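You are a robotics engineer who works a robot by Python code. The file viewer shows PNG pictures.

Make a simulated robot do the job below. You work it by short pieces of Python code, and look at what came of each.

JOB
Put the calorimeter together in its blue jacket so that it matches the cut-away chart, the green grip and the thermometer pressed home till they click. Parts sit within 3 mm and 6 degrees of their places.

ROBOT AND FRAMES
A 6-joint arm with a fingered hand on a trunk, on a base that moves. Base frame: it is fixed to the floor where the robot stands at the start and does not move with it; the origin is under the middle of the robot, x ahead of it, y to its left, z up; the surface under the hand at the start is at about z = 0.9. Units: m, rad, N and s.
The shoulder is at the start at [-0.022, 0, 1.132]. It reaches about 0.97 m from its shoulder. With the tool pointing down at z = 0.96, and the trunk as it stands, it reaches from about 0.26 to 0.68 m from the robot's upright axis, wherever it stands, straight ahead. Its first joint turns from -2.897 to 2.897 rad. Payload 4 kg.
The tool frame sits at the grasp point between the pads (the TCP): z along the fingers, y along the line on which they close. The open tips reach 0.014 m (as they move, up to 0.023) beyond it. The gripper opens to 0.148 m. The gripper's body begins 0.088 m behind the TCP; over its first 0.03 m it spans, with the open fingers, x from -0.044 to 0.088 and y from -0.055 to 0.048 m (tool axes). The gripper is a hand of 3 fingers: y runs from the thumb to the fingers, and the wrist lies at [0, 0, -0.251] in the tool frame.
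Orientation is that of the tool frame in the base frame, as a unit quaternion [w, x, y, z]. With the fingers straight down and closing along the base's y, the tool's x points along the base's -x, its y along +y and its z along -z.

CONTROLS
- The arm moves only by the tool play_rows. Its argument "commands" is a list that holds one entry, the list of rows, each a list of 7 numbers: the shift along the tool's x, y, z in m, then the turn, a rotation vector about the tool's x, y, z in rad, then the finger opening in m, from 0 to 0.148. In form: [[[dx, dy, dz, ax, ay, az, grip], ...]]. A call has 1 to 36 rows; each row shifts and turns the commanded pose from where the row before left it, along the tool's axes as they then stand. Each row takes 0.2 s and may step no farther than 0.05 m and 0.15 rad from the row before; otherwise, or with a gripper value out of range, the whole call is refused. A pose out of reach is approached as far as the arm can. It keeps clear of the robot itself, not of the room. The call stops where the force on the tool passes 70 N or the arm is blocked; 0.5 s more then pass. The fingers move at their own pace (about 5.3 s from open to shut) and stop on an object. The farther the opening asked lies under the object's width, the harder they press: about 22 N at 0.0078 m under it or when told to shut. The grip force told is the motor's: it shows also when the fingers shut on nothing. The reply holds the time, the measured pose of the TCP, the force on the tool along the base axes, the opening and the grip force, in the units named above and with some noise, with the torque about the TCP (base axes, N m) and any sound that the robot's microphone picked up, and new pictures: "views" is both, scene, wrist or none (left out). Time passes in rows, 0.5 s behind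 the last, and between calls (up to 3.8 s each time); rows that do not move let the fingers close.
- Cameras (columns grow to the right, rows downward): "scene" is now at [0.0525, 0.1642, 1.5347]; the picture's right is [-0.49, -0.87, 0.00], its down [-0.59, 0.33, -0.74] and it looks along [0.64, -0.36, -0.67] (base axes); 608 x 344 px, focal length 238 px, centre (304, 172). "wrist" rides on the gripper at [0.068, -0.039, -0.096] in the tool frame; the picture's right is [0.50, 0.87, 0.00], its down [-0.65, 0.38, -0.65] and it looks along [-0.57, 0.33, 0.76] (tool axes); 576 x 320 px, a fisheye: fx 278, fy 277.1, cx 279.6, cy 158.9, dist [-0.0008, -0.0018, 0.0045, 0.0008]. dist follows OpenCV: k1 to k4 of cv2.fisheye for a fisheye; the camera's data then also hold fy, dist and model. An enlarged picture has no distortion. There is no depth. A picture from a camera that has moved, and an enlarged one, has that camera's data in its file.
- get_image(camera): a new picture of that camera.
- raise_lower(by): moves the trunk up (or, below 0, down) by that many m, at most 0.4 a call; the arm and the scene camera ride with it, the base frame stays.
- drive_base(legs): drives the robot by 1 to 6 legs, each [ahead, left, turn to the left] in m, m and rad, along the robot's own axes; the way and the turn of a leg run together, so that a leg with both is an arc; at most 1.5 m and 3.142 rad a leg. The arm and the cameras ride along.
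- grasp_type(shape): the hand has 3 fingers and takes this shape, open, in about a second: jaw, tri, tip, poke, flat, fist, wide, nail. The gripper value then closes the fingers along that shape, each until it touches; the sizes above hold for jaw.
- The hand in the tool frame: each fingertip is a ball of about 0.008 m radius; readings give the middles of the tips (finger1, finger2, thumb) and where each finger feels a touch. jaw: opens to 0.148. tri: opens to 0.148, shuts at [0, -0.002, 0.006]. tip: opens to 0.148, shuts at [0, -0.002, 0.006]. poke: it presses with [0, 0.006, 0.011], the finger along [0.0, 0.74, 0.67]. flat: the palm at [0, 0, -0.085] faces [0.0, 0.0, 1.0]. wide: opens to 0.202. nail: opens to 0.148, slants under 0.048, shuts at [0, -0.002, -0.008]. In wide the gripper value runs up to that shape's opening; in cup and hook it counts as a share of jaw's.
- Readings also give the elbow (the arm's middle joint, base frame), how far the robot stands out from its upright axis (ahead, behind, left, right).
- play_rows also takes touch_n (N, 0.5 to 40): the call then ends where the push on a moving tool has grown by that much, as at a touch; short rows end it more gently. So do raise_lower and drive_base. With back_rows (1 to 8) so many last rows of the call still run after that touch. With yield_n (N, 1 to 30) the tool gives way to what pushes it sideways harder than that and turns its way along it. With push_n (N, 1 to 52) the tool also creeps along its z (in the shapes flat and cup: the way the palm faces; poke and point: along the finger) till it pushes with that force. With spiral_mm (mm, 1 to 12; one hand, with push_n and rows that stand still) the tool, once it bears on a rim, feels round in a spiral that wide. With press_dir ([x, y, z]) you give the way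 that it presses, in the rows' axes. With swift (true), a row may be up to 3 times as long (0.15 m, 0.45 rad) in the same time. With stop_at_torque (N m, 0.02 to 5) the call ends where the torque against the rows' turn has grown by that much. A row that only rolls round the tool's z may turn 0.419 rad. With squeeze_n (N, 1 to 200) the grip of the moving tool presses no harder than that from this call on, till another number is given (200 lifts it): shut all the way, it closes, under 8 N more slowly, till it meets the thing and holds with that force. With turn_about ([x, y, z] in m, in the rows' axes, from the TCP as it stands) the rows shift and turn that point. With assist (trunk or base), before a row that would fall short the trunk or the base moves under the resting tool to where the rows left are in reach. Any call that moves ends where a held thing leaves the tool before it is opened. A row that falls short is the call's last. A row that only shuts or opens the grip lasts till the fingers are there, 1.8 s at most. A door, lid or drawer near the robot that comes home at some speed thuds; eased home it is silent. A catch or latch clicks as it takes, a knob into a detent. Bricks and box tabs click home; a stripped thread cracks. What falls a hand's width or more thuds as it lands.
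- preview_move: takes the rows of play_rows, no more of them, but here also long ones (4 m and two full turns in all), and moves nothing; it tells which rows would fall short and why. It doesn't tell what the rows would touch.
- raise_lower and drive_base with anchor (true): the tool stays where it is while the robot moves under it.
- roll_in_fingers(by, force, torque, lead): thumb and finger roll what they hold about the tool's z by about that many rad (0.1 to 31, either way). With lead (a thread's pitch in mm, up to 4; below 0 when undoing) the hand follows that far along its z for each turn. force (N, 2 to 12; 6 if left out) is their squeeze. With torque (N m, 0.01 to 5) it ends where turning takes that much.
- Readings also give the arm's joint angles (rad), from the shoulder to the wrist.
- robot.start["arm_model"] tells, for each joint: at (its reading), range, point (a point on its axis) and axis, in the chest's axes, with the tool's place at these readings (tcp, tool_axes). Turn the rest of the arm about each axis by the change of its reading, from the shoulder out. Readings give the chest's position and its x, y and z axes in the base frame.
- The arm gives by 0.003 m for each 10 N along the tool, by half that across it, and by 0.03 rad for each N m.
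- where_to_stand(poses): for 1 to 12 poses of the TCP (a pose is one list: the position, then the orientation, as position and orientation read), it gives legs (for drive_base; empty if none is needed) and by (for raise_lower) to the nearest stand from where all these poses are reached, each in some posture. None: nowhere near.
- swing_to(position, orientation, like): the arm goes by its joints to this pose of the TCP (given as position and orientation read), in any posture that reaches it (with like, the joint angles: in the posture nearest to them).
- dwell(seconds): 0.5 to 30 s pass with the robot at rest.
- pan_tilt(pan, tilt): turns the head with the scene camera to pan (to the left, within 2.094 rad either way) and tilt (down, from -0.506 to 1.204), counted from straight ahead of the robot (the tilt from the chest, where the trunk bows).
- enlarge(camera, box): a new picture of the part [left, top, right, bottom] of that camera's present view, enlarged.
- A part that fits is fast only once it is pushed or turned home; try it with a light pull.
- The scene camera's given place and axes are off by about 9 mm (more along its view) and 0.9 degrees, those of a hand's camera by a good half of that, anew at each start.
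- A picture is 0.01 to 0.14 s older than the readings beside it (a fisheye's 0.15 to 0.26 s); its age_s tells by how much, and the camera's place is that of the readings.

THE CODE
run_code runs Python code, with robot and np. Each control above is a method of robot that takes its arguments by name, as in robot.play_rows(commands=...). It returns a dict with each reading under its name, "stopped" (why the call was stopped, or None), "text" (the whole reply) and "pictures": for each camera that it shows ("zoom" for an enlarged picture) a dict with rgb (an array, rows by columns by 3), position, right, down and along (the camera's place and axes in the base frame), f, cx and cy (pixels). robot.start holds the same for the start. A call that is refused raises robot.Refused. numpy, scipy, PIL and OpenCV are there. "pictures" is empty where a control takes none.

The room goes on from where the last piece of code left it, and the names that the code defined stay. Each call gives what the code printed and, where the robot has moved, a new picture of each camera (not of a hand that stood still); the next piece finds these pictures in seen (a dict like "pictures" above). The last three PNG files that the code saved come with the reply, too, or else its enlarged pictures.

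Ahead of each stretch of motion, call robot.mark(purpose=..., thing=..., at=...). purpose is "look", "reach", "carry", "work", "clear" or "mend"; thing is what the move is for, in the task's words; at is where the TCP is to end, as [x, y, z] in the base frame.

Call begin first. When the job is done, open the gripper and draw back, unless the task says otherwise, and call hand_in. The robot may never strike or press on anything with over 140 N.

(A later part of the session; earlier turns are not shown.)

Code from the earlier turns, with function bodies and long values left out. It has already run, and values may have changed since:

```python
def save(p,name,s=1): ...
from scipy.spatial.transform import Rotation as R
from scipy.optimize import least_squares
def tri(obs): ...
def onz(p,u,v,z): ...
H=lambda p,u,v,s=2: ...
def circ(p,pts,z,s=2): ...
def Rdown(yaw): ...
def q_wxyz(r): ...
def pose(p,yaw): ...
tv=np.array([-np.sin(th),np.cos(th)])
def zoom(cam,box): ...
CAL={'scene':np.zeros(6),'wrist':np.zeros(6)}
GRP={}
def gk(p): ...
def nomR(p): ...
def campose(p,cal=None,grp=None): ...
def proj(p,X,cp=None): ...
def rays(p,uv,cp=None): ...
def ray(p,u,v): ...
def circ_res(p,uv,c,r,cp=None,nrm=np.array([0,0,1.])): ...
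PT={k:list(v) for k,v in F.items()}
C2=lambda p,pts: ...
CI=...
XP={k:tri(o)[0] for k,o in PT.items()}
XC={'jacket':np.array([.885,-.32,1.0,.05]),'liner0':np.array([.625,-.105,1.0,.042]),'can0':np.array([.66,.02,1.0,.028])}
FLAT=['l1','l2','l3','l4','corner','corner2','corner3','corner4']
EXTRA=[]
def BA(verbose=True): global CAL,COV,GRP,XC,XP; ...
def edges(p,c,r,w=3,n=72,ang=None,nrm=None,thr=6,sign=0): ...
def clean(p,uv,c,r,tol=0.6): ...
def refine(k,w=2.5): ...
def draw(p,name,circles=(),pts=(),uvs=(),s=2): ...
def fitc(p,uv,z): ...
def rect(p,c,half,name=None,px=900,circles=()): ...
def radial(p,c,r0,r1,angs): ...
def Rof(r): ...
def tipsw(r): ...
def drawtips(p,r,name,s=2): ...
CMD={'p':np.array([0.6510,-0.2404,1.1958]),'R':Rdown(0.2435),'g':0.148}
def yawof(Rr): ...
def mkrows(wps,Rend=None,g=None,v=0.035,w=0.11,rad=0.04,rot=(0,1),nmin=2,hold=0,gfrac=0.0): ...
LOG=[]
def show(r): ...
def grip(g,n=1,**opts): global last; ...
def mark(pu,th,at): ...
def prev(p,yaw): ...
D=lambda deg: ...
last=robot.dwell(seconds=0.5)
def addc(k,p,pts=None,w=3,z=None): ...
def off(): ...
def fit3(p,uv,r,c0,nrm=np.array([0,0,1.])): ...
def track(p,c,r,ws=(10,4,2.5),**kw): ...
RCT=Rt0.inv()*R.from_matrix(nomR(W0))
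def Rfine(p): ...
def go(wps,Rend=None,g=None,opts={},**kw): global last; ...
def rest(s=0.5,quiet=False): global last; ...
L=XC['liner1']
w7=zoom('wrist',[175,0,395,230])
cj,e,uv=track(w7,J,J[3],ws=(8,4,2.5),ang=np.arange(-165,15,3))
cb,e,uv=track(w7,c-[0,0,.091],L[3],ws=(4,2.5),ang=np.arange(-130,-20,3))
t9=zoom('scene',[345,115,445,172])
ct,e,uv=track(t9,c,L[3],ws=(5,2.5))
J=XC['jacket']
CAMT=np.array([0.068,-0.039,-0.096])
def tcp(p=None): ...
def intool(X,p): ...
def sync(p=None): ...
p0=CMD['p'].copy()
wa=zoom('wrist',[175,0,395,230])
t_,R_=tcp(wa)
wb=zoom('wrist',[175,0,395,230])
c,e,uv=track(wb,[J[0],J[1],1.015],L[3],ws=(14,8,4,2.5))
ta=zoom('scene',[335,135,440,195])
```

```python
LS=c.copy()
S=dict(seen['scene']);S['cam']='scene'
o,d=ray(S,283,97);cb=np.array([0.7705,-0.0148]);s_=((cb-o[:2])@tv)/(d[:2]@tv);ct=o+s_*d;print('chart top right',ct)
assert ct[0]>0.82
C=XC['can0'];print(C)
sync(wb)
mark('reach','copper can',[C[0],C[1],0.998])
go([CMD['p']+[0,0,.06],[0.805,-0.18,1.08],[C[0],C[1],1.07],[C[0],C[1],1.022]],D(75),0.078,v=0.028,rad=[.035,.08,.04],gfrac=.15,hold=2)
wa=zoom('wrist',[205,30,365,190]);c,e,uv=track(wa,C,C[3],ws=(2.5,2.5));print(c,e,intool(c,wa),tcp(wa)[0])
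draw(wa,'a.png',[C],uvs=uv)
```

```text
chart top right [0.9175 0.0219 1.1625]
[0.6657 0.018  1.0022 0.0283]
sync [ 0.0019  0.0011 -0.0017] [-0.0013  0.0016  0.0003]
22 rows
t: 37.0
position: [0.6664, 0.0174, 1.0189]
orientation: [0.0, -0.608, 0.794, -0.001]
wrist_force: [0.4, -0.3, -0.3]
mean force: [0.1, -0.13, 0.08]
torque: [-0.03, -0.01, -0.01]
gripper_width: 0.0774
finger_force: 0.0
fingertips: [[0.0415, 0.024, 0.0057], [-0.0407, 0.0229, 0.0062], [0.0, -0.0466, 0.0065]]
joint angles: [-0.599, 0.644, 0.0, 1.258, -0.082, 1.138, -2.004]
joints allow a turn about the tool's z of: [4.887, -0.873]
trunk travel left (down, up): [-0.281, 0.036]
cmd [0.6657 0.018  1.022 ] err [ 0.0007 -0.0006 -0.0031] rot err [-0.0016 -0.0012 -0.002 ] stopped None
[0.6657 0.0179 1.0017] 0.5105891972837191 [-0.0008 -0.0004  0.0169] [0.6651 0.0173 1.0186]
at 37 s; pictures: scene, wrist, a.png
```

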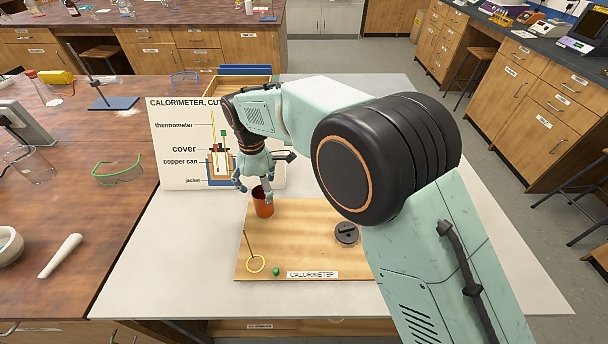

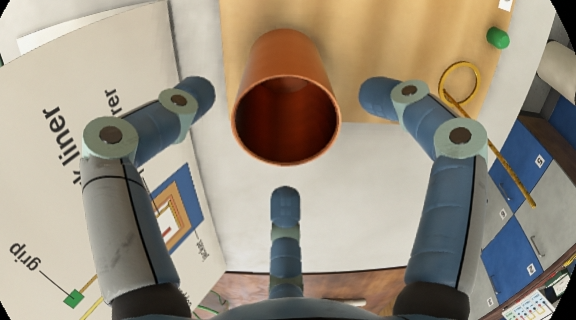

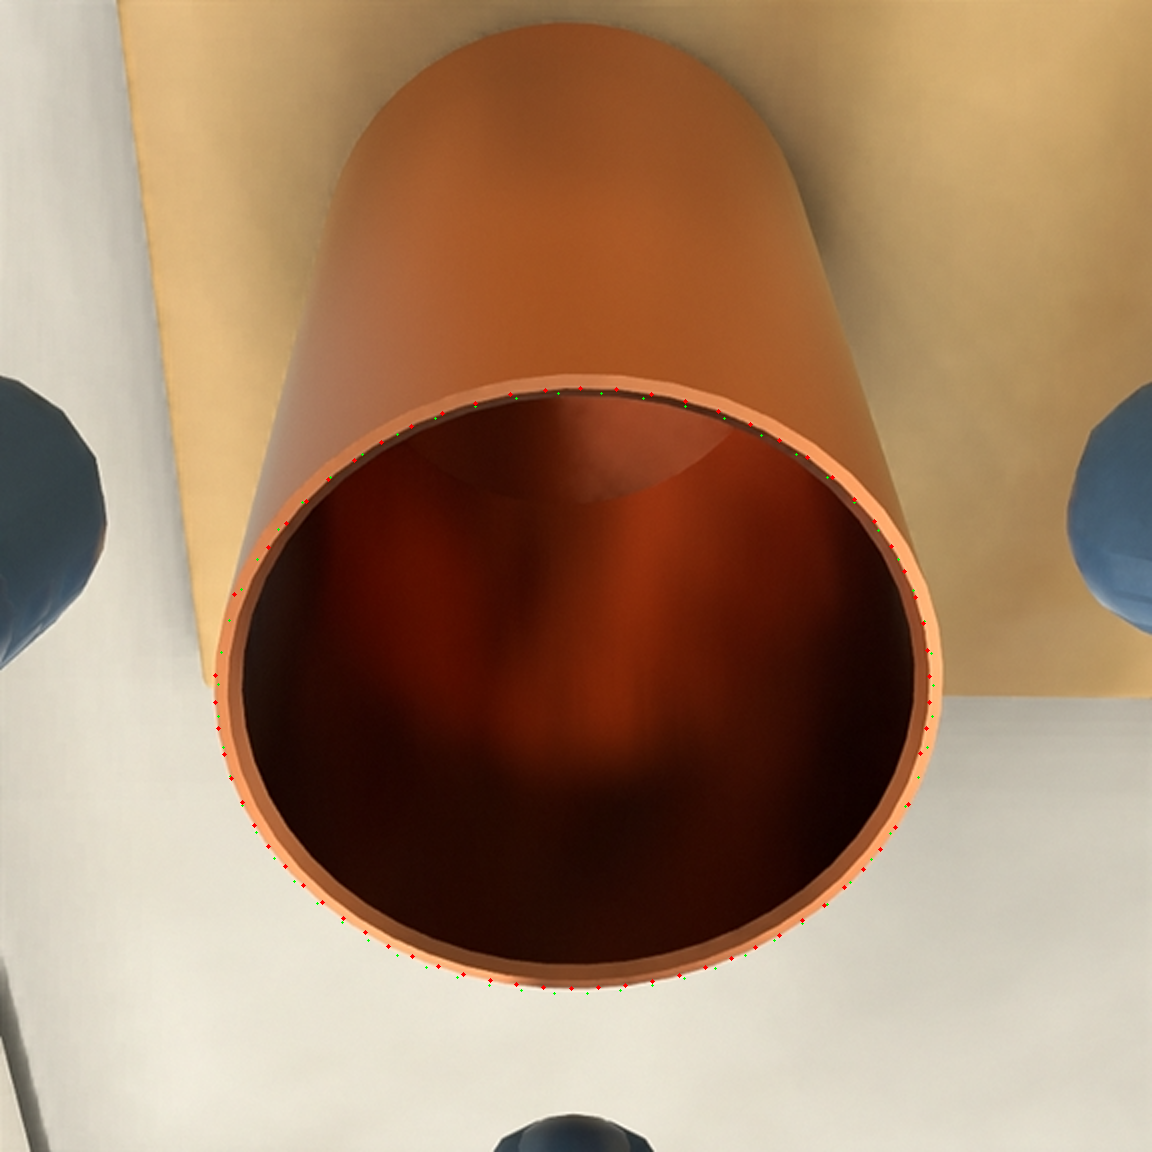

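```python
co=fitc(*C2(wa,[(578,373),(943,690),(575,989),(215,700)]),1.002);uv=edges(wa,co[:3],co[3],2,thr=3);co=fitc(wa,uv,1.002)
ci=fitc(*C2(wa,[(578,395),(913,690),(575,964),(243,695)]),1.001);uv=edges(wa,ci[:3],ci[3],2,thr=3);ci=fitc(wa,uv,1.001);print(co,ci)
del CI['can0'];BA(False);J=XC['jacket'];print(J,CAL)
RC=co[3];RCI=ci[3]
sync(wa)
go([[co[0],co[1],0.9975]],v=0.008,g=0.07)
grip(0.0,squeeze_n=18)
wa=zoom('wrist',[195,25,375,205]);t_,_=tcp(wa);print(t_)
mark('carry','copper can',[J[0],J[1],1.032])
go([CMD['p']+[0,0,0.02]],v=0.008,hold=2)
wb=zoom('wrist',[195,25,375,205]);t2_,_=tcp(wb)
c,e,uv=track(wb,ci[:3]+t2_-t_,RCI,ws=(5,3,2),sign=1,thr=3);print('in hand',c,e,intool(c,wb))
draw(wb,'a.png',[np.r_[c+[0,0,.001],RC],np.r_[c-[0,0,.092],RC]],uvs=uv)
```

```text
[0.6657 0.0171 1.002  0.0287] [0.6657 0.0171 1.001  0.0267]
[ 0.8956 -0.3318  0.9971  0.051 ] {'scene': array([-0.0031,  0.0042, -0.0026,  0.0008, -0.0018, -0.0015]), 'wrist': array([-0.0039,  0.0025, -0.0068, -0.0023, -0.0015, -0.004 ])}
sync [-0.0006 -0.0007 -0.0034] [-0.0005 -0.0013 -0.0022]
5 rows
t: 38.4
position: [0.6667, 0.0169, 0.9992]
orientation: [0.0, -0.608, 0.794, -0.001]
wrist_force: [-0.1, -0.2, -0.1]
torque: [-0.02, 0.0, -0.02]
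gripper_width: 0.0695
finger_force: 0.0
fingertips: [[0.0369, 0.0214, 0.006], [-0.0366, 0.0219, 0.0069], [0.0002, -0.0427, 0.0052]]
joint angles: [-0.595, 0.663, 0.0, 1.285, -0.084, 1.093, -2.004]
joints allow a turn about the tool's z of: [4.887, -0.873]
trunk travel left (down, up): [-0.281, 0.036]
cmd [0.6657 0.0171 0.9975] err [ 0.001  -0.0002  0.0017] rot err [-0.0011  0.0001  0.0002] stopped None
t: 39.6
position: [0.6666, 0.0169, 0.9988]
orientation: [-0.001, -0.608, 0.794, -0.001]
wrist_force: [0.5, 0.2, 0.1]
mean force: [-0.01, 0.21, 0.0]
torque: [-0.03, 0.02, -0.01]
gripper_width: 0.052
finger_force: 17.9
fingertips: [[0.0291, 0.0159, 0.0059], [-0.0298, 0.0164, 0.0062], [0.0004, -0.0329, 0.0051]]
touch: [[0.0245, 0.014, 0.0055], [-0.026, 0.0148, 0.0058], [-0.0003, -0.0273, 0.005]]
joint angles: [-0.595, 0.663, 0.0, 1.285, -0.084, 1.093, -2.004]
joints allow a turn about the tool's z of: [4.887, -0.873]
trunk travel left (down, up): [-0.281, 0.036]
cmd [0.6657 0.0171 0.9975] err [ 0.0009 -0.0002  0.0013] rot err [-0.0023  0.0017  0.0002] stopped None
[0.6665 0.0155 0.999 ]
7 rows
t: 41.1
position: [0.6666, 0.0179, 1.0193]
orientation: [0.0, -0.608, 0.794, -0.001]
wrist_force: [-0.9, 0.4, -1.4]
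mean force: [-0.15, 0.15, -1.65]
torque: [0.03, 0.03, 0.01]
gripper_width: 0.052
finger_force: 17.7
fingertips: [[0.0291, 0.0159, 0.0059], [-0.0298, 0.0164, 0.0062], [0.0004, -0.0329, 0.0051]]
touch: [[0.0238, 0.0135, 0.0052], [-0.0259, 0.0158, 0.0064], [0.0004, -0.0275, 0.0051]]
joint angles: [-0.599, 0.642, 0.0, 1.26, -0.082, 1.138, -2.005]
joints allow a turn about the tool's z of: [4.887, -0.873]
trunk travel left (down, up): [-0.281, 0.036]
cmd [0.6657 0.0171 1.0175] err [0.0009 0.0008 0.0018] rot err [-0.0011  0.0001  0.0002] stopped None
in hand [0.6646 0.0166 1.0233] 0.20152378806846266 [-0.0006  0.     -0.0035]
at 41 s; pictures: scene, wrist, a.png
```

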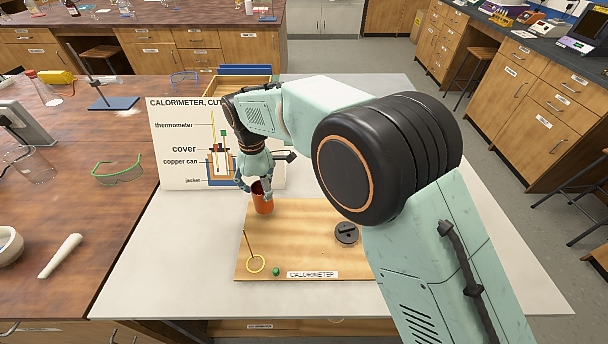

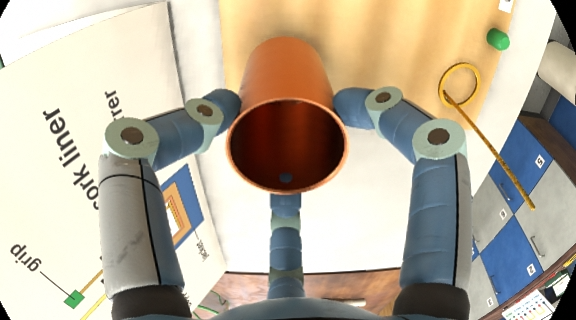

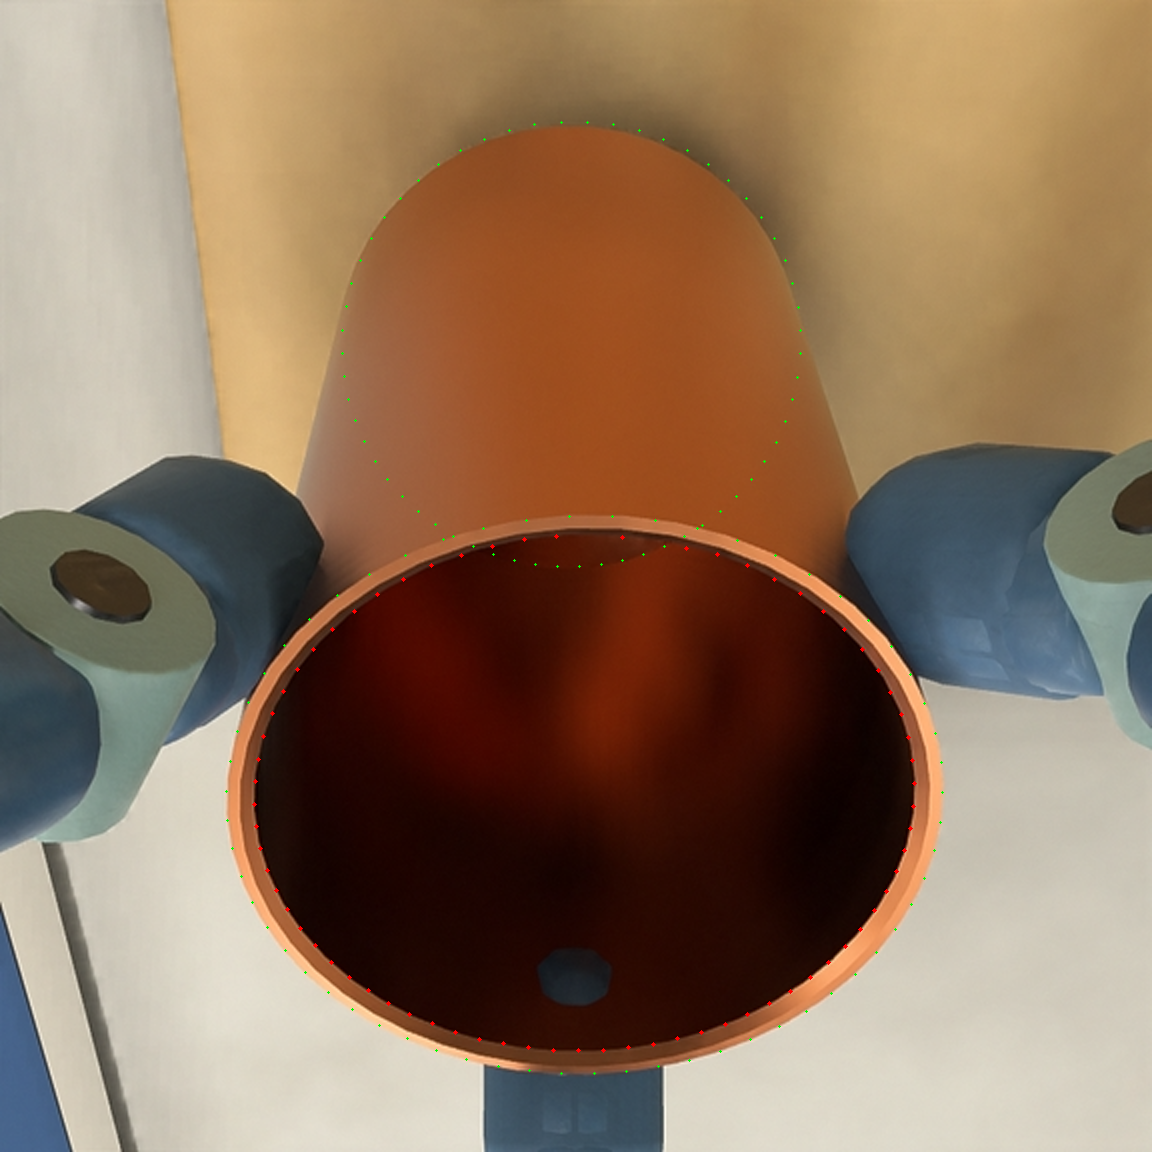

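```python
hold=intool(c+[0,0,.001],wb)
CMD['p']=CMD['p']+[0,-0.0005,0.0018]
tg=np.array([J[0]-.0005,J[1],1.013+0.093+0.012])-D(75).apply(hold)
go([CMD['p']+[0,0,0.05],[0.81,-0.17,1.13],tg+[0,0,.016],tg],D(75),v=0.02,rad=[.04,.08,.014],hold=2)
wa=zoom('wrist',[185,0,385,210]);t_,R_=tcp(wa);print('tcp',t_)
c,e,uv=track(wa,t_+R_.apply(hold)-[0,0,.001],RCI,ws=(3,2),sign=1,thr=3);print('in hand',c,e,intool(c,wa))
cl,e,uv=track(wa,[J[0],J[1],1.013],L[3],ws=(6,4,2.5),ang=np.arange(-175,25,3));print('liner in wrist',cl,e,len(uv))
cj,e,uv=track(wa,J,J[3],ws=(6,4,2.5),ang=np.arange(-175,25,3));print('jacket in wrist',cj,e,len(uv))
cb,e,uv=track(wa,c-[0,0,.091],RC,ws=(4,2.5),ang=np.arange(-130,-20,3));print('bottom in wrist',cb,e,fitc(wa,uv,c[2]-.091))
ta=zoom('scene',[335,115,445,180])
cs,e,uv=track(ta,c,RCI,ws=(3,2),sign=1,thr=3);print('can in scene',fitc(ta,uv,c[2]))
cs,e,uv=track(ta,cl,L[3],ws=(3,2),ang=np.arange(60,280,3));print('liner in scene',fitc(ta,uv,1.013))
draw(wa,'a.png',[np.r_[c+[0,0,.001],RC],np.r_[c-[0,0,.091],RC],np.r_[cl,L[3]]]);draw(ta,'b.png',[np.r_[c-[0,0,.091],RC],np.r_[cl,L[3]]])
```

```text
28 rows
t: 46.8
position: [0.8967, -0.3319, 1.1155]
orientation: [0.001, -0.61, 0.792, -0.004]
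wrist_force: [0.2, 0.0, -0.4]
mean force: [0.35, -0.02, -1.86]
torque: [0.03, -0.01, 0.02]
gripper_width: 0.0524
finger_force: 18.0
fingertips: [[0.0293, 0.0173, 0.0064], [-0.0299, 0.0183, 0.0054], [-0.0004, -0.0326, 0.0049]]
touch: [[0.0243, 0.0148, 0.006], [-0.0263, 0.0162, 0.0062], [-0.0005, -0.0268, 0.0044]]
joint angles: [0.096, 0.723, 0.0, 0.791, 0.007, 1.497, -2.735]
joints allow a turn about the tool's z of: [5.76, -0.175]
trunk travel left (down, up): [-0.281, 0.036]
cmd [ 0.895  -0.3324  1.1135] err [0.0017 0.0005 0.002 ] rot err [-0.0051 -0.0065  0.0036] stopped None
tcp [ 0.897  -0.3323  1.1166]
in hand [ 0.8972 -0.3321  1.1205] 0.20177764195734713 [-0.0002 -0.0001 -0.0039]
liner in wrist [ 0.8953 -0.333   1.0138] 0.09487312205662249 67
jacket in wrist [ 0.8956 -0.3324  0.9979] 0.09415426151678041 65
bottom in wrist [ 0.8977 -0.3317  1.0295] 0.06046306224430785 [ 0.8977 -0.3317  1.0295  0.0287]
can in scene [ 0.8958 -0.3318  1.1205  0.0275]
liner in scene [ 0.8947 -0.3324  1.013   0.0423]
at 47 s; pictures: scene, wrist, a.png, b.png
```

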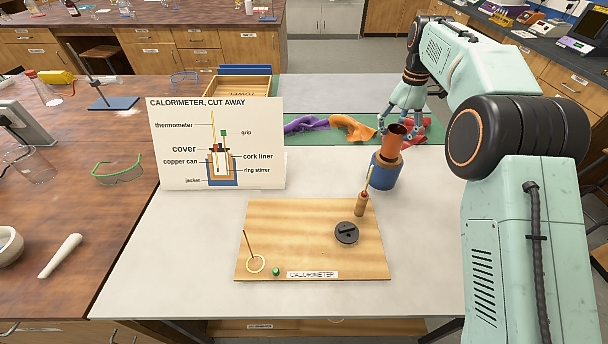

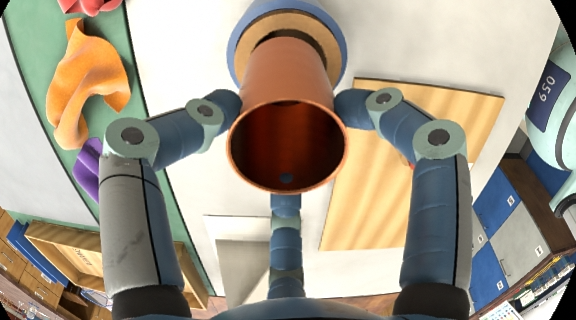

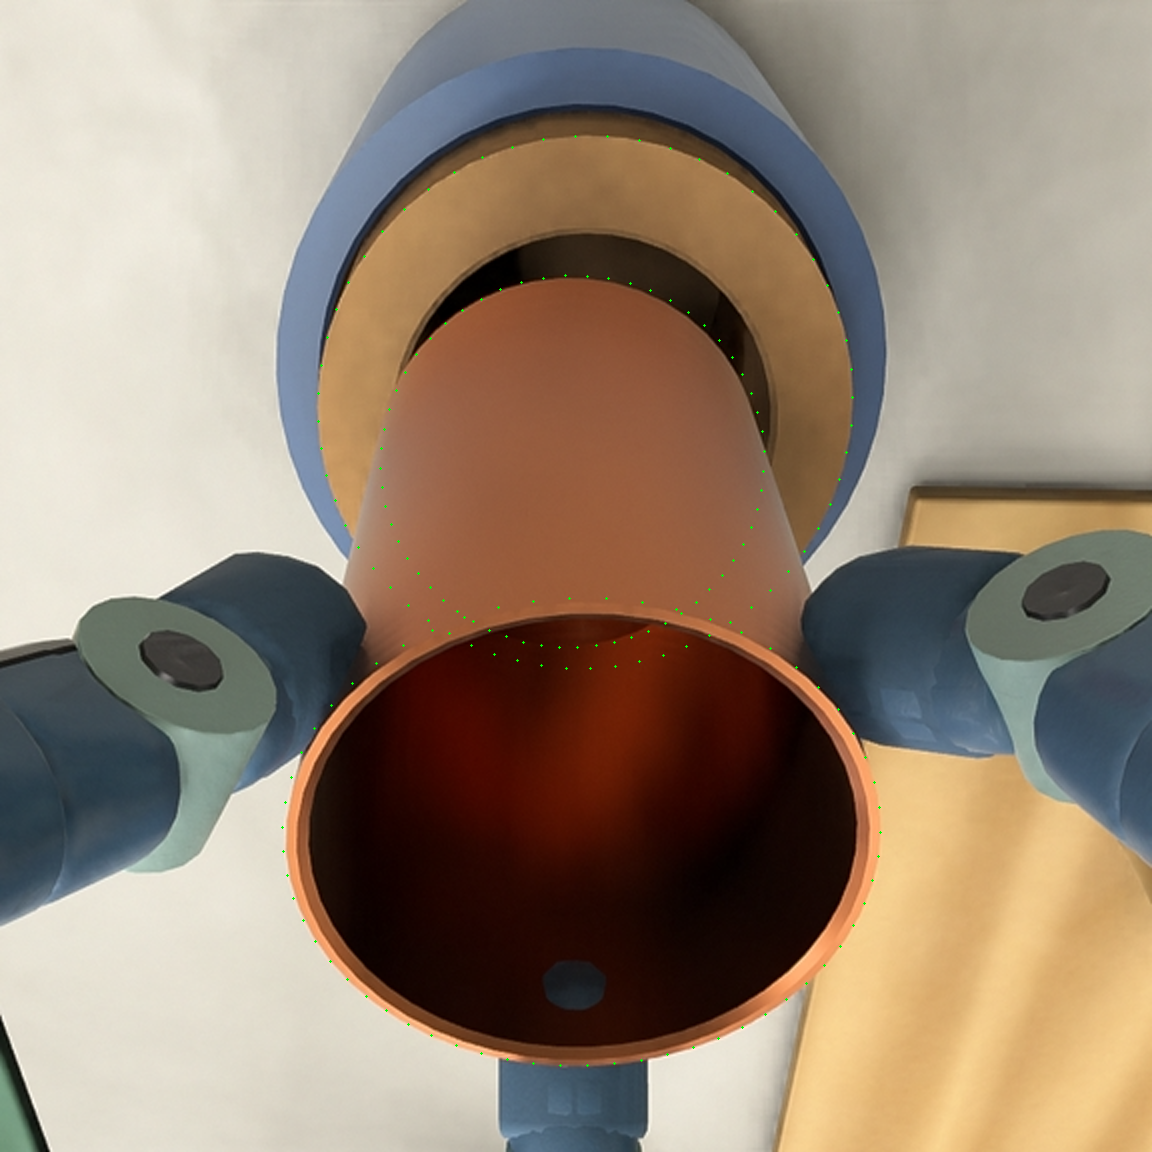

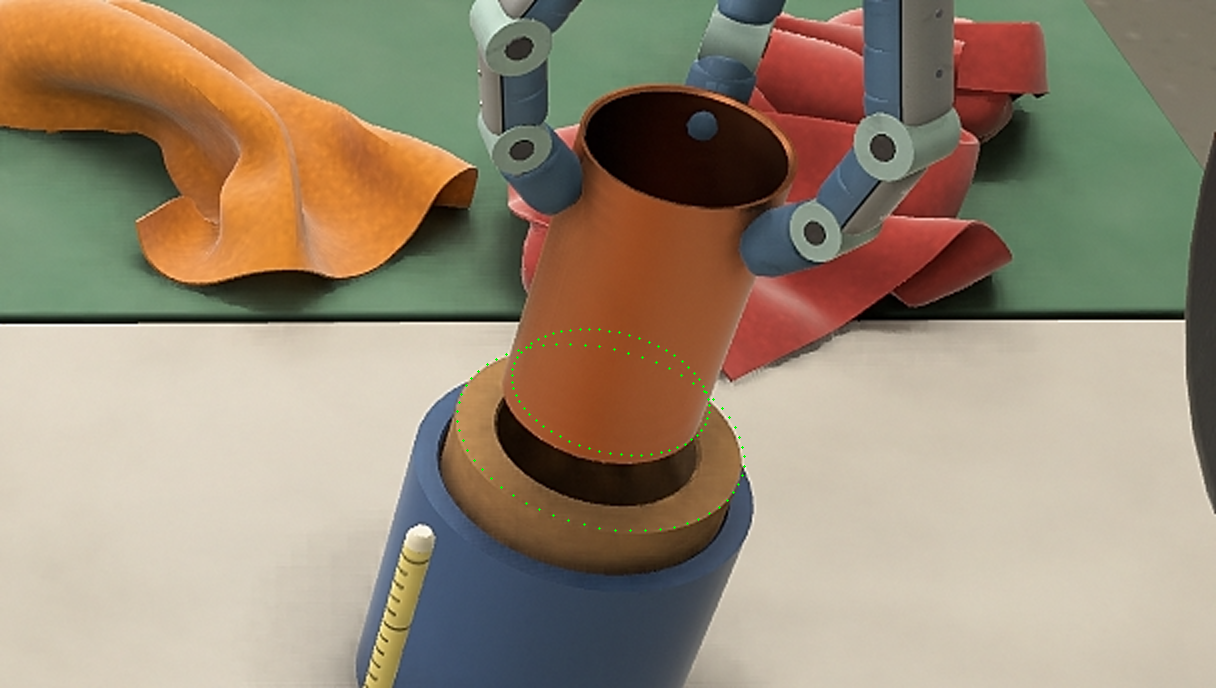

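```python
def canoff():
    global wa
    wa=zoom('wrist',[185,0,385,210]);t_,R_=tcp(wa);print('tcp',t_,'-cmd',t_-CMD['p'],(R_*CMD['R'].inv()).as_rotvec())
    c,e,uv=track(wa,t_+R_.apply(hold)-[0,0,.001],RCI,ws=(3,2),sign=1,thr=3);print('in hand',c,e,intool(c,wa))
    cl,e,uv=track(wa,[J[0],J[1],1.013],L[3],ws=(8,4,2.5),ang=np.arange(-175,25,3));print('liner in wrist',cl,e,len(uv))
    cb,e,uv=track(wa,c-[0,0,.092],RC,ws=(5,2.5),ang=np.arange(-130,-20,3));cb=fitc(wa,uv,c[2]-.0925);print('bottom',cb,'offset',cb[:3]-cl)
    return cb[:3]-cl
go([CMD['p']+[-.0023,-.0015,-.010]],v=0.005,hold=2)
d=canoff()
```

```text
7 rows
t: 48.3
position: [0.8951, -0.3332, 1.1052]
orientation: [0.001, -0.61, 0.792, -0.004]
wrist_force: [-0.1, 0.3, -0.9]
mean force: [-0.35, 0.21, -1.26]
torque: [-0.01, -0.02, -0.02]
gripper_width: 0.0524
finger_force: 17.5
fingertips: [[0.0293, 0.0173, 0.0064], [-0.0299, 0.0183, 0.0054], [-0.0004, -0.0326, 0.0049]]
touch: [[0.0242, 0.0157, 0.0059], [-0.0261, 0.0166, 0.0059], [0.0001, -0.0266, 0.0048]]
joint angles: [0.098, 0.712, 0.0, 0.84, 0.007, 1.459, -2.737]
joints allow a turn about the tool's z of: [5.76, -0.175]
trunk travel left (down, up): [-0.281, 0.036]
cmd [ 0.8927 -0.3339  1.1035] err [0.0024 0.0007 0.0017] rot err [-0.0051 -0.0065  0.0036] stopped None
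tcp [ 0.8951 -0.3335  1.1059] -cmd [0.0024 0.0004 0.0024] [-0.0018 -0.0045  0.0057]
in hand [ 0.8954 -0.3334  1.1099] 0.22529967129181194 [-0.0001 -0.0002 -0.0041]
liner in wrist [ 0.8953 -0.3328  1.0133] 0.09173938440849673 67
bottom [ 0.8955 -0.3321  1.0174  0.029 ] offset [0.0002 0.0007 0.0042]
at 48 s; pictures: scene, wrist, 142_zoom.png
```

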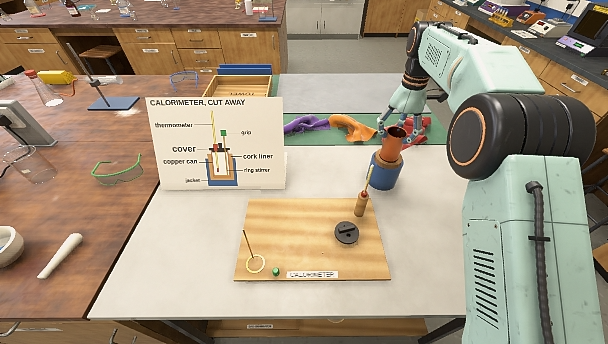

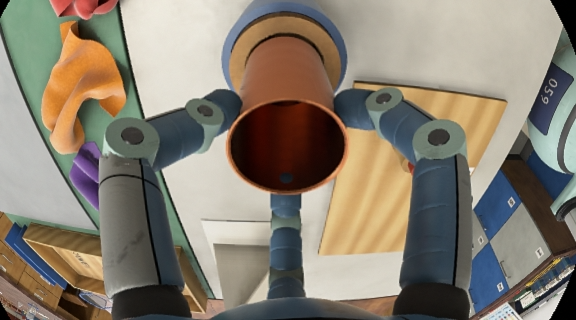

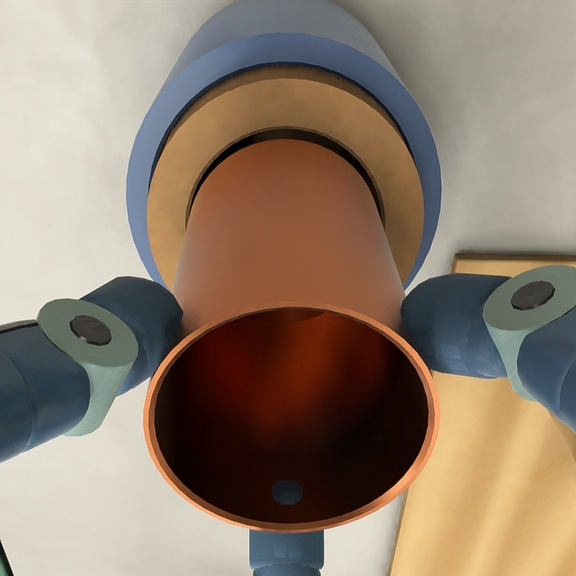

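```python
p0=CMD['p'].copy()
go([p0+[0,-.0003,-.004],p0+[0,-.0001,-.076]],v=0.005,rad=.002,opts=dict(touch_n=5))
t_,R_=tcp();print(t_,t_-CMD['p'])
if t_[2]<1.04:
    mark('clear','copper can',t_+[0,0,.05])
    grip(0.072)
    wb=zoom('wrist',[175,0,395,230]);print('tcp',tcp(wb)[0],tcp(wb)[0]-CMD['p'])
    cl,e,uv=track(wb,[J[0],J[1],1.013],L[3],ws=(8,4,2.5),ang=np.arange(-190,40,3));print('liner',cl,e)
    c,e,uv=track(wb,cl+[0,0,.011],RCI,ws=(4,3,2),sign=1,thr=3);print('can',c,e)
    draw(wb,'a.png',[np.r_[c+[0,0,.001],RC],np.r_[cl,L[3]]])
```

```text
18 rows
t: 52.2
position: [0.8958, -0.3353, 1.0296]
orientation: [0.002, -0.61, 0.793, -0.003]
wrist_force: [-0.8, -0.8, 2.4]
torque: [-0.01, 0.07, -0.02]
gripper_width: 0.0521
finger_force: 17.5
fingertips: [[0.0285, 0.0168, 0.005], [-0.0294, 0.0178, 0.0051], [-0.0004, -0.0326, 0.0049]]
touch: [[0.0257, 0.016, 0.0058], [-0.0259, 0.0164, 0.0059], [0.0002, -0.0277, 0.0052]]
joint angles: [0.098, 0.744, 0.0, 1.002, 0.009, 1.267, -2.738]
joints allow a turn about the tool's z of: [5.76, -0.175]
trunk travel left (down, up): [-0.281, 0.036]
cmd [ 0.8927 -0.334   1.0275] err [ 0.0031 -0.0013  0.0021] rot err [-0.0023 -0.0068  0.0024] stopped None
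[ 0.8941 -0.3354  1.029 ] [ 0.0014 -0.0014  0.0014]
t: 53.5
position: [0.8955, -0.3346, 1.0255]
orientation: [0.002, -0.611, 0.792, -0.001]
wrist_force: [-0.1, -0.8, 0.1]
mean force: [0.47, -0.51, 3.42]
torque: [0.0, 0.02, -0.01]
gripper_width: 0.0758
finger_force: 0.0
fingertips: [[0.0394, 0.0229, 0.0057], [-0.0429, 0.0245, 0.0065], [-0.0004, -0.0444, 0.0064]]
touch: [-, -, [-0.001, -0.0409, 0.013]]
joint angles: [0.098, 0.745, 0.0, 1.005, 0.01, 1.262, -2.74]
joints allow a turn about the tool's z of: [5.76, -0.175]
trunk travel left (down, up): [-0.281, 0.036]
cmd [ 0.8927 -0.334   1.0275] err [ 0.0028 -0.0006 -0.002 ] rot err [ 0.0008 -0.0044  0.0052] stopped None
tcp [ 0.8947 -0.3342  1.0274] [ 0.002  -0.0002 -0.0001]
liner [ 0.8943 -0.33    1.0115] 0.31959358598773135
can [ 0.894  -0.3306  1.0234] 0.2021674097917665
at 54 s; pictures: scene, wrist, a.png
```

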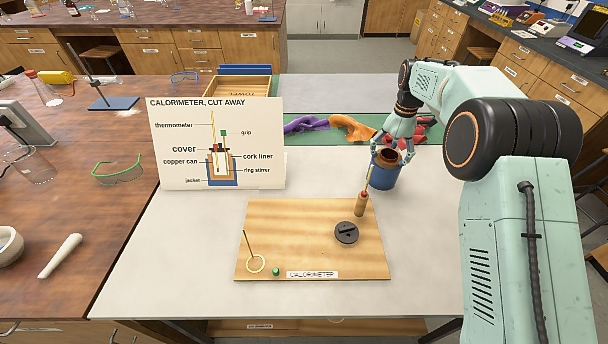

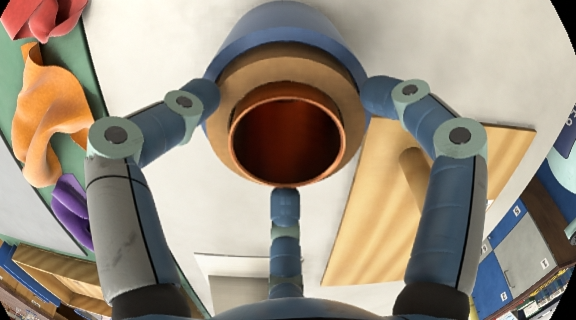

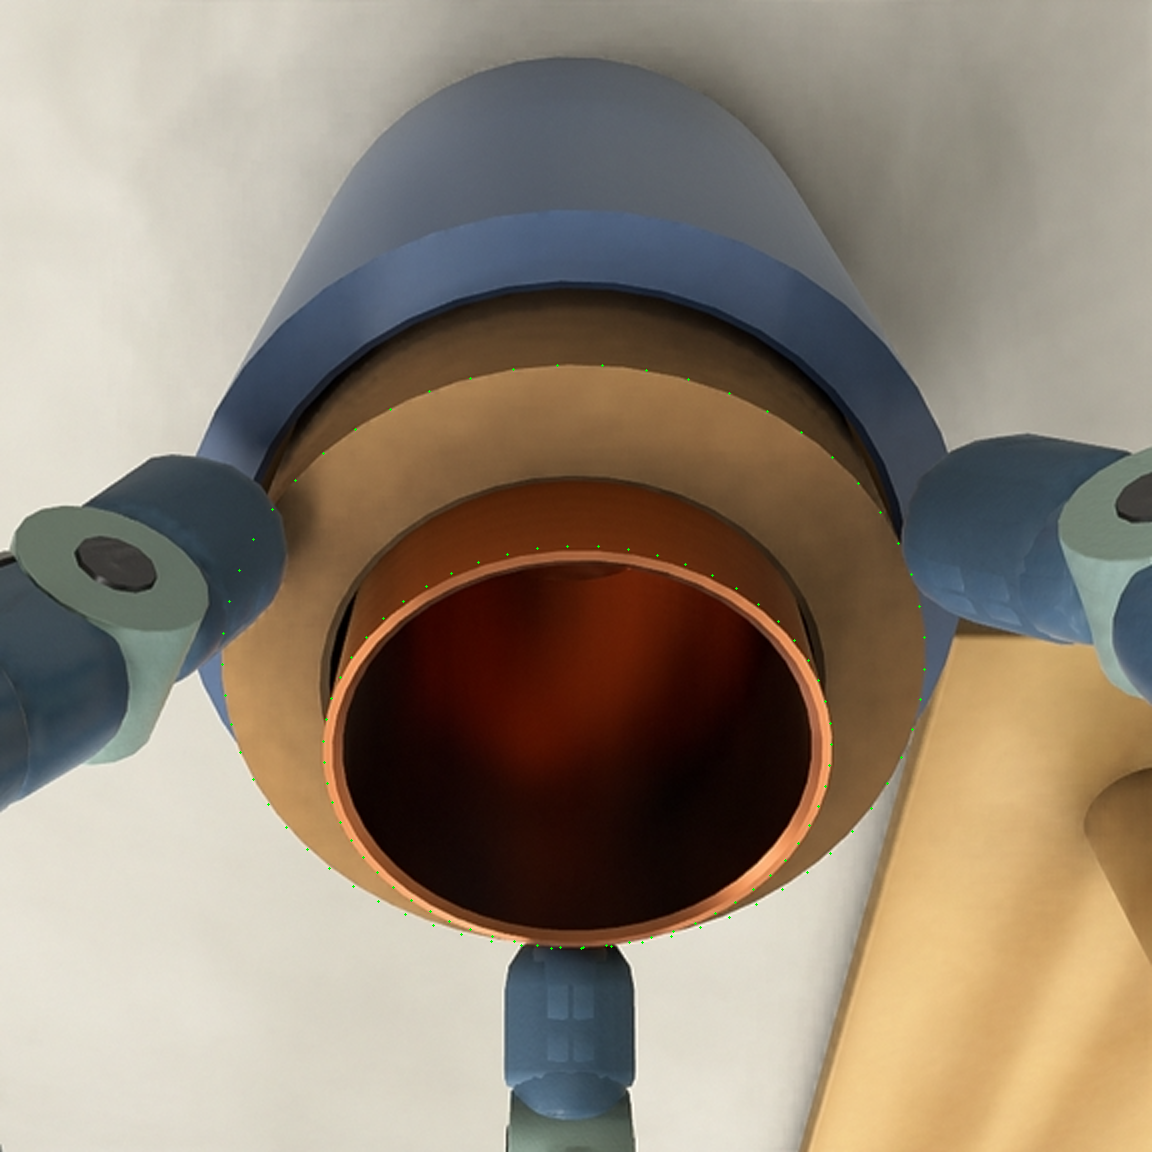

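```python
CMD['p']=CMD['p']+[.002,0,0.0005];CMD['R']=R.from_rotvec([-.001,-.0035,.003])*CMD['R']
RT=XP['rodtip'];print(RT,XC['ring0'])
mark('reach','ring stirrer',[RT[0],RT[1],1.03])
go([CMD['p']+[0,0,.06],[0.79,-0.14,1.105],[RT[0],RT[1],1.11],[RT[0],RT[1],1.078]],D(105),0.03,v=0.028,rad=[.035,.10,.025],gfrac=.15,rot=(.15,.95),hold=2)
wa=zoom('wrist',[205,10,365,190]);t_,R_=tcp(wa);print(t_,t_-CMD['p'],(R_*CMD['R'].inv()).as_rotvec())
draw(wa,'a.png',[XC['ring0']],[RT,XP['griptop'],XP['corner']])
```

```text
[ 0.5143 -0.0036  1.0524] [ 0.5005 -0.0166  0.9102  0.0246]
26 rows
t: 58.9
position: [0.5124, -0.003, 1.075]
orientation: [0.002, 0.792, -0.61, 0.001]
wrist_force: [0.0, -0.5, -0.4]
mean force: [0.2, 0.09, -0.5]
torque: [-0.01, 0.02, -0.03]
gripper_width: 0.0292
finger_force: 0.0
fingertips: [[0.0194, 0.0115, 0.0052], [-0.02, 0.0125, 0.0062], [0.0002, -0.0232, 0.0061]]
joint angles: [-0.817, 0.321, 0.0, 1.669, -0.106, 1.072, -2.292]
joints allow a turn about the tool's z of: [5.236, -0.698]
trunk travel left (down, up): [-0.281, 0.036]
cmd [ 0.5143 -0.0036  1.078 ] err [-0.0019  0.0006 -0.003 ] rot err [-0.0044  0.0008 -0.0036] stopped None
[ 0.5128 -0.0016  1.0768] [-0.0015  0.002  -0.0012] [-0.0024  0.0011 -0.0009]
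at 59 s; pictures: scene, wrist, a.png
```

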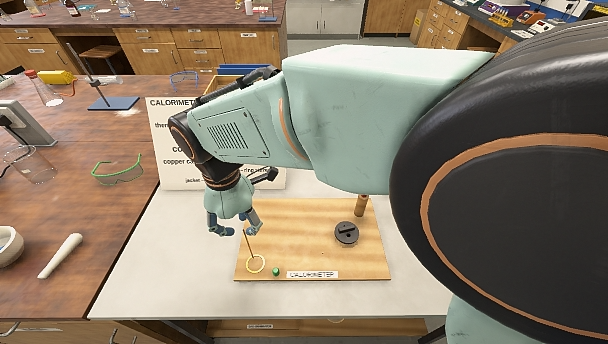

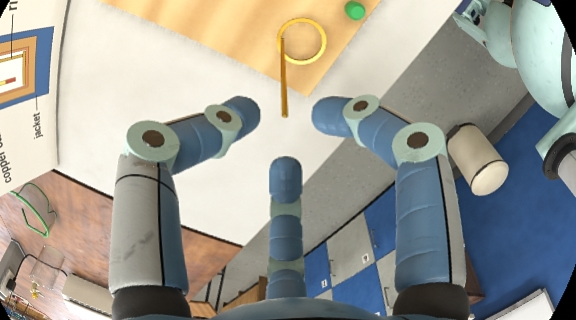

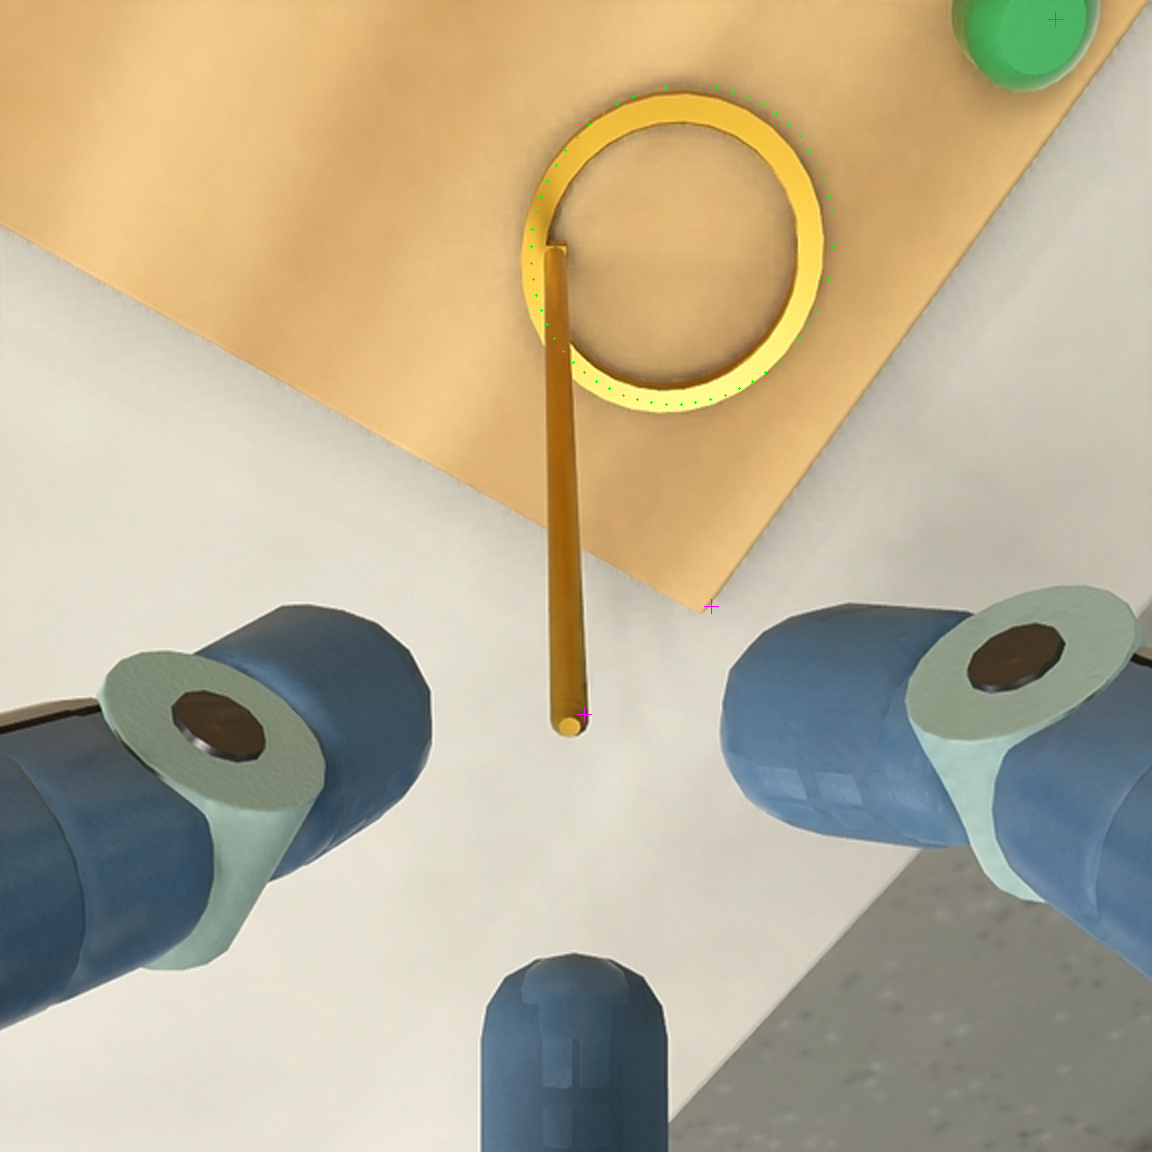

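```python
import inspect
SIG={'wrist':np.array([.0008]*3+[.0015]*3),'scene':np.array([.0004]*3+[.001]*3)}
def BA(verbose=True):
    global CAL,GRP,XP,XC
    for k in PT:
        if k not in XP: XP[k]=tri(PT[k])[0]
    pics={}
    for o in list(PT.values())+list(CI.values()):
        for x in o: pics[gk(x[0])]=x[0]
    gs=list(pics);pk=list(PT);ck=list(CI)
    x0=np.concatenate([CAL['scene'],CAL['wrist']]+[GRP.get(g,np.zeros(6)) for g in gs]+[XP[k] for k in pk]+[XC[k] for k in ck])
    def un(x):
        cal={'scene':x[:6],'wrist':x[6:12]};i=12
        grp={g:x[i+6*j:i+6*j+6] for j,g in enumerate(gs)};i+=6*len(gs)
        xp={k:x[i+3*j:i+3*j+3] for j,k in enumerate(pk)};i+=3*len(pk)
        return cal,grp,xp,{k:x[i+4*j:i+4*j+4] for j,k in enumerate(ck)}
    def res(x,det=False):
        cal,grp,xp,xc=un(x);cps={g:campose(pics[g],cal,grp) for g in gs}
        out={'ps':cal['scene']/np.array([.005,.005,.008,.009,.009,.009]),'pw':cal['wrist']/np.array([.003,.003,.005,.005,.005,.005])}
        out['grp']=np.concatenate([grp[g]/SIG[g[0]] for g in gs])
        for k in pk: out[k]=np.concatenate([(proj(p,xp[k],cps[gk(p)])[0]-[u,v])/0.7 for p,u,v in PT[k]])
        for k in ck: out[k]=np.concatenate([circ_res(p,uv,xc[k][:3],xc[k][3],cps[gk(p)])/(0.5*max(1,np.sqrt(len(uv)/16))) for p,uv in CI[k]])
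        zz=np.array([xp[k][2] for k in FLAT]);out['flat']=(zz-zz.mean())/0.0005
        for i,f in enumerate(EXTRA): out['ex%d'%i]=f(cal,grp,xp,xc)
        return out if det else np.concatenate(list(out.values()))
    s=least_squares(res,x0,loss='soft_l1',f_scale=2,x_scale=0.001)
    CAL,GRP,xp,xc=un(s.x);XP.update(xp);XC.update(xc)
    sd=un(np.sqrt(np.diag(np.linalg.inv(s.jac.T@s.jac))));d=res(s.x,True)
    for c in CAL: print(c,CAL[c],'+-',sd[0][c])
    print('grp rms',d['grp'].std().round(2))
    for k in pk:
        if verbose is True or (verbose and k in verbose): print(k,XP[k],'+-',sd[2][k],np.sqrt((d[k]**2).mean()).round(2))
    for k in ck:
        if verbose is True or (verbose and k in verbose): print(k,XC[k],'+-',sd[3][k],np.sqrt((d[k]**2).mean()).round(2))
wS=wa
PT['rodtip'].append(H(wS,569.5,726.5));PT['corner'].append(H(wS,703,612))
addc('ring0',wS,[(521,258),(680,92),(824,245),(665,413)],w=2)
BA(['rodtip','ring0','griptop','jacket','cover0','smallhole','bighole','thtip','collar0'])
def intool(X,p):
    o,M=campose(p);c=(np.array(X)-o)@M;e=CAL['wrist']
    return CAMT+RCT.apply(e[:3]+R.from_rotvec(e[3:]).apply(c))
RT=XP['rodtip'];print('rod in tool',intool(RT,wS),'ring',intool(XC['ring0'][:3],wS),GRP[gk(wS)])
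o,M=campose(wS);print('rod dia',19/wS['f']*((RT-o)@M)[2])
```

```text
ring0 68
scene [-0.0045  0.0047 -0.0033  0.0011 -0.0004  0.0004] +- [0.0011 0.0011 0.0016 0.0011 0.0016 0.0015]
wrist [-0.003   0.0027 -0.0069 -0.0023 -0.0026 -0.0023] +- [0.0007 0.0008 0.0012 0.001  0.0014 0.0015]
grp rms 0.34
rodtip [ 0.5139 -0.0029  1.0526] +- [0.0006 0.0006 0.0011] 0.59
griptop [ 0.4905 -0.076   0.9258] +- [0.0006 0.0006 0.0011] 0.5
thtip [ 0.7266 -0.2667  1.1158] +- [0.0008 0.0008 0.0012] 0.84
bighole [ 0.6333 -0.2439  0.9231] +- [0.0008 0.0008 0.0011] 0.3
smallhole [ 0.6607 -0.2288  0.923 ] +- [0.0007 0.0008 0.0011] 0.2
jacket [ 0.8949 -0.3321  0.9971  0.051 ] +- [0.001  0.001  0.0012 0.0001] 0.21
cover0 [ 0.644  -0.238   0.9228  0.035 ] +- [0.0007 0.0007 0.001  0.0001] 0.13
ring0 [ 0.5001 -0.0158  0.9105  0.0246] +- [0.0006 0.0006 0.0011 0.0001] 0.44
collar0 [ 0.7261 -0.2668  1.0096  0.0086] +- [0.0008 0.0008 0.0011 0.0001] 1.45
rod in tool [ 0.0009 -0.0009  0.0241] ring [0.0094 0.0155 0.1662] [ 0.0003 -0.0004 -0.0002  0.0001  0.0004  0.0005]
rod dia 0.0035917795490983573
at 59 s; pictures: none, as the robot has not moved
```

```python
go([CMD['p']+CMD['R'].apply([.0005,-.0012,0])+[0,0,-.043]],g=0.018,v=0.011)
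grip(0.0,squeeze_n=15)
wa=zoom('wrist',[205,10,365,190]);t_,R_=tcp(wa);print(t_,t_-CMD['p'])
ta=zoom('scene',[195,205,315,280])
draw(wa,'a.png',[XC['ring0']],[RT]);draw(ta,'b.png',[XC['ring0']],[RT])
```

```text
6 rows
t: 60.4
position: [0.5153, -0.0041, 1.0329]
orientation: [0.002, 0.793, -0.61, 0.001]
wrist_force: [0.4, 0.2, 0.1]
torque: [-0.02, 0.02, 0.01]
gripper_width: 0.0181
finger_force: 0.1
fingertips: [[0.0151, 0.008, 0.0064], [-0.0154, 0.0096, 0.0059], [-0.0005, -0.0172, 0.0064]]
joint angles: [-0.805, 0.368, 0.0, 1.728, -0.112, 0.965, -2.292]
joints allow a turn about the tool's z of: [5.236, -0.698]
trunk travel left (down, up): [-0.281, 0.036]
cmd [ 0.5155 -0.0038  1.035 ] err [-0.0002 -0.0003 -0.0021] rot err [-0.0044  0.0008 -0.0024] stopped None
t: 62.1
position: [0.5151, -0.0042, 1.0332]
orientation: [0.002, 0.793, -0.61, 0.001]
wrist_force: [1.0, -0.1, -0.1]
mean force: [0.22, 0.2, 0.02]
torque: [0.01, 0.02, -0.05]
gripper_width: 0.0
finger_force: 14.8
fingertips: [[0.0049, 0.0049, 0.005], [-0.0069, 0.0039, 0.0059], [0.0, -0.0037, 0.0053]]
joint angles: [-0.805, 0.367, 0.0, 1.73, -0.113, 0.965, -2.292]
joints allow a turn about the tool's z of: [5.236, -0.698]
trunk travel left (down, up): [-0.281, 0.036]
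cmd [ 0.5155 -0.0038  1.035 ] err [-0.0004 -0.0004 -0.0018] rot err [-0.0044  0.0008 -0.0024] stopped None
[ 0.513  -0.0039  1.0329] [-0.0026 -0.0001 -0.0021]
at 62 s; pictures: scene, wrist, a.png, b.png
```

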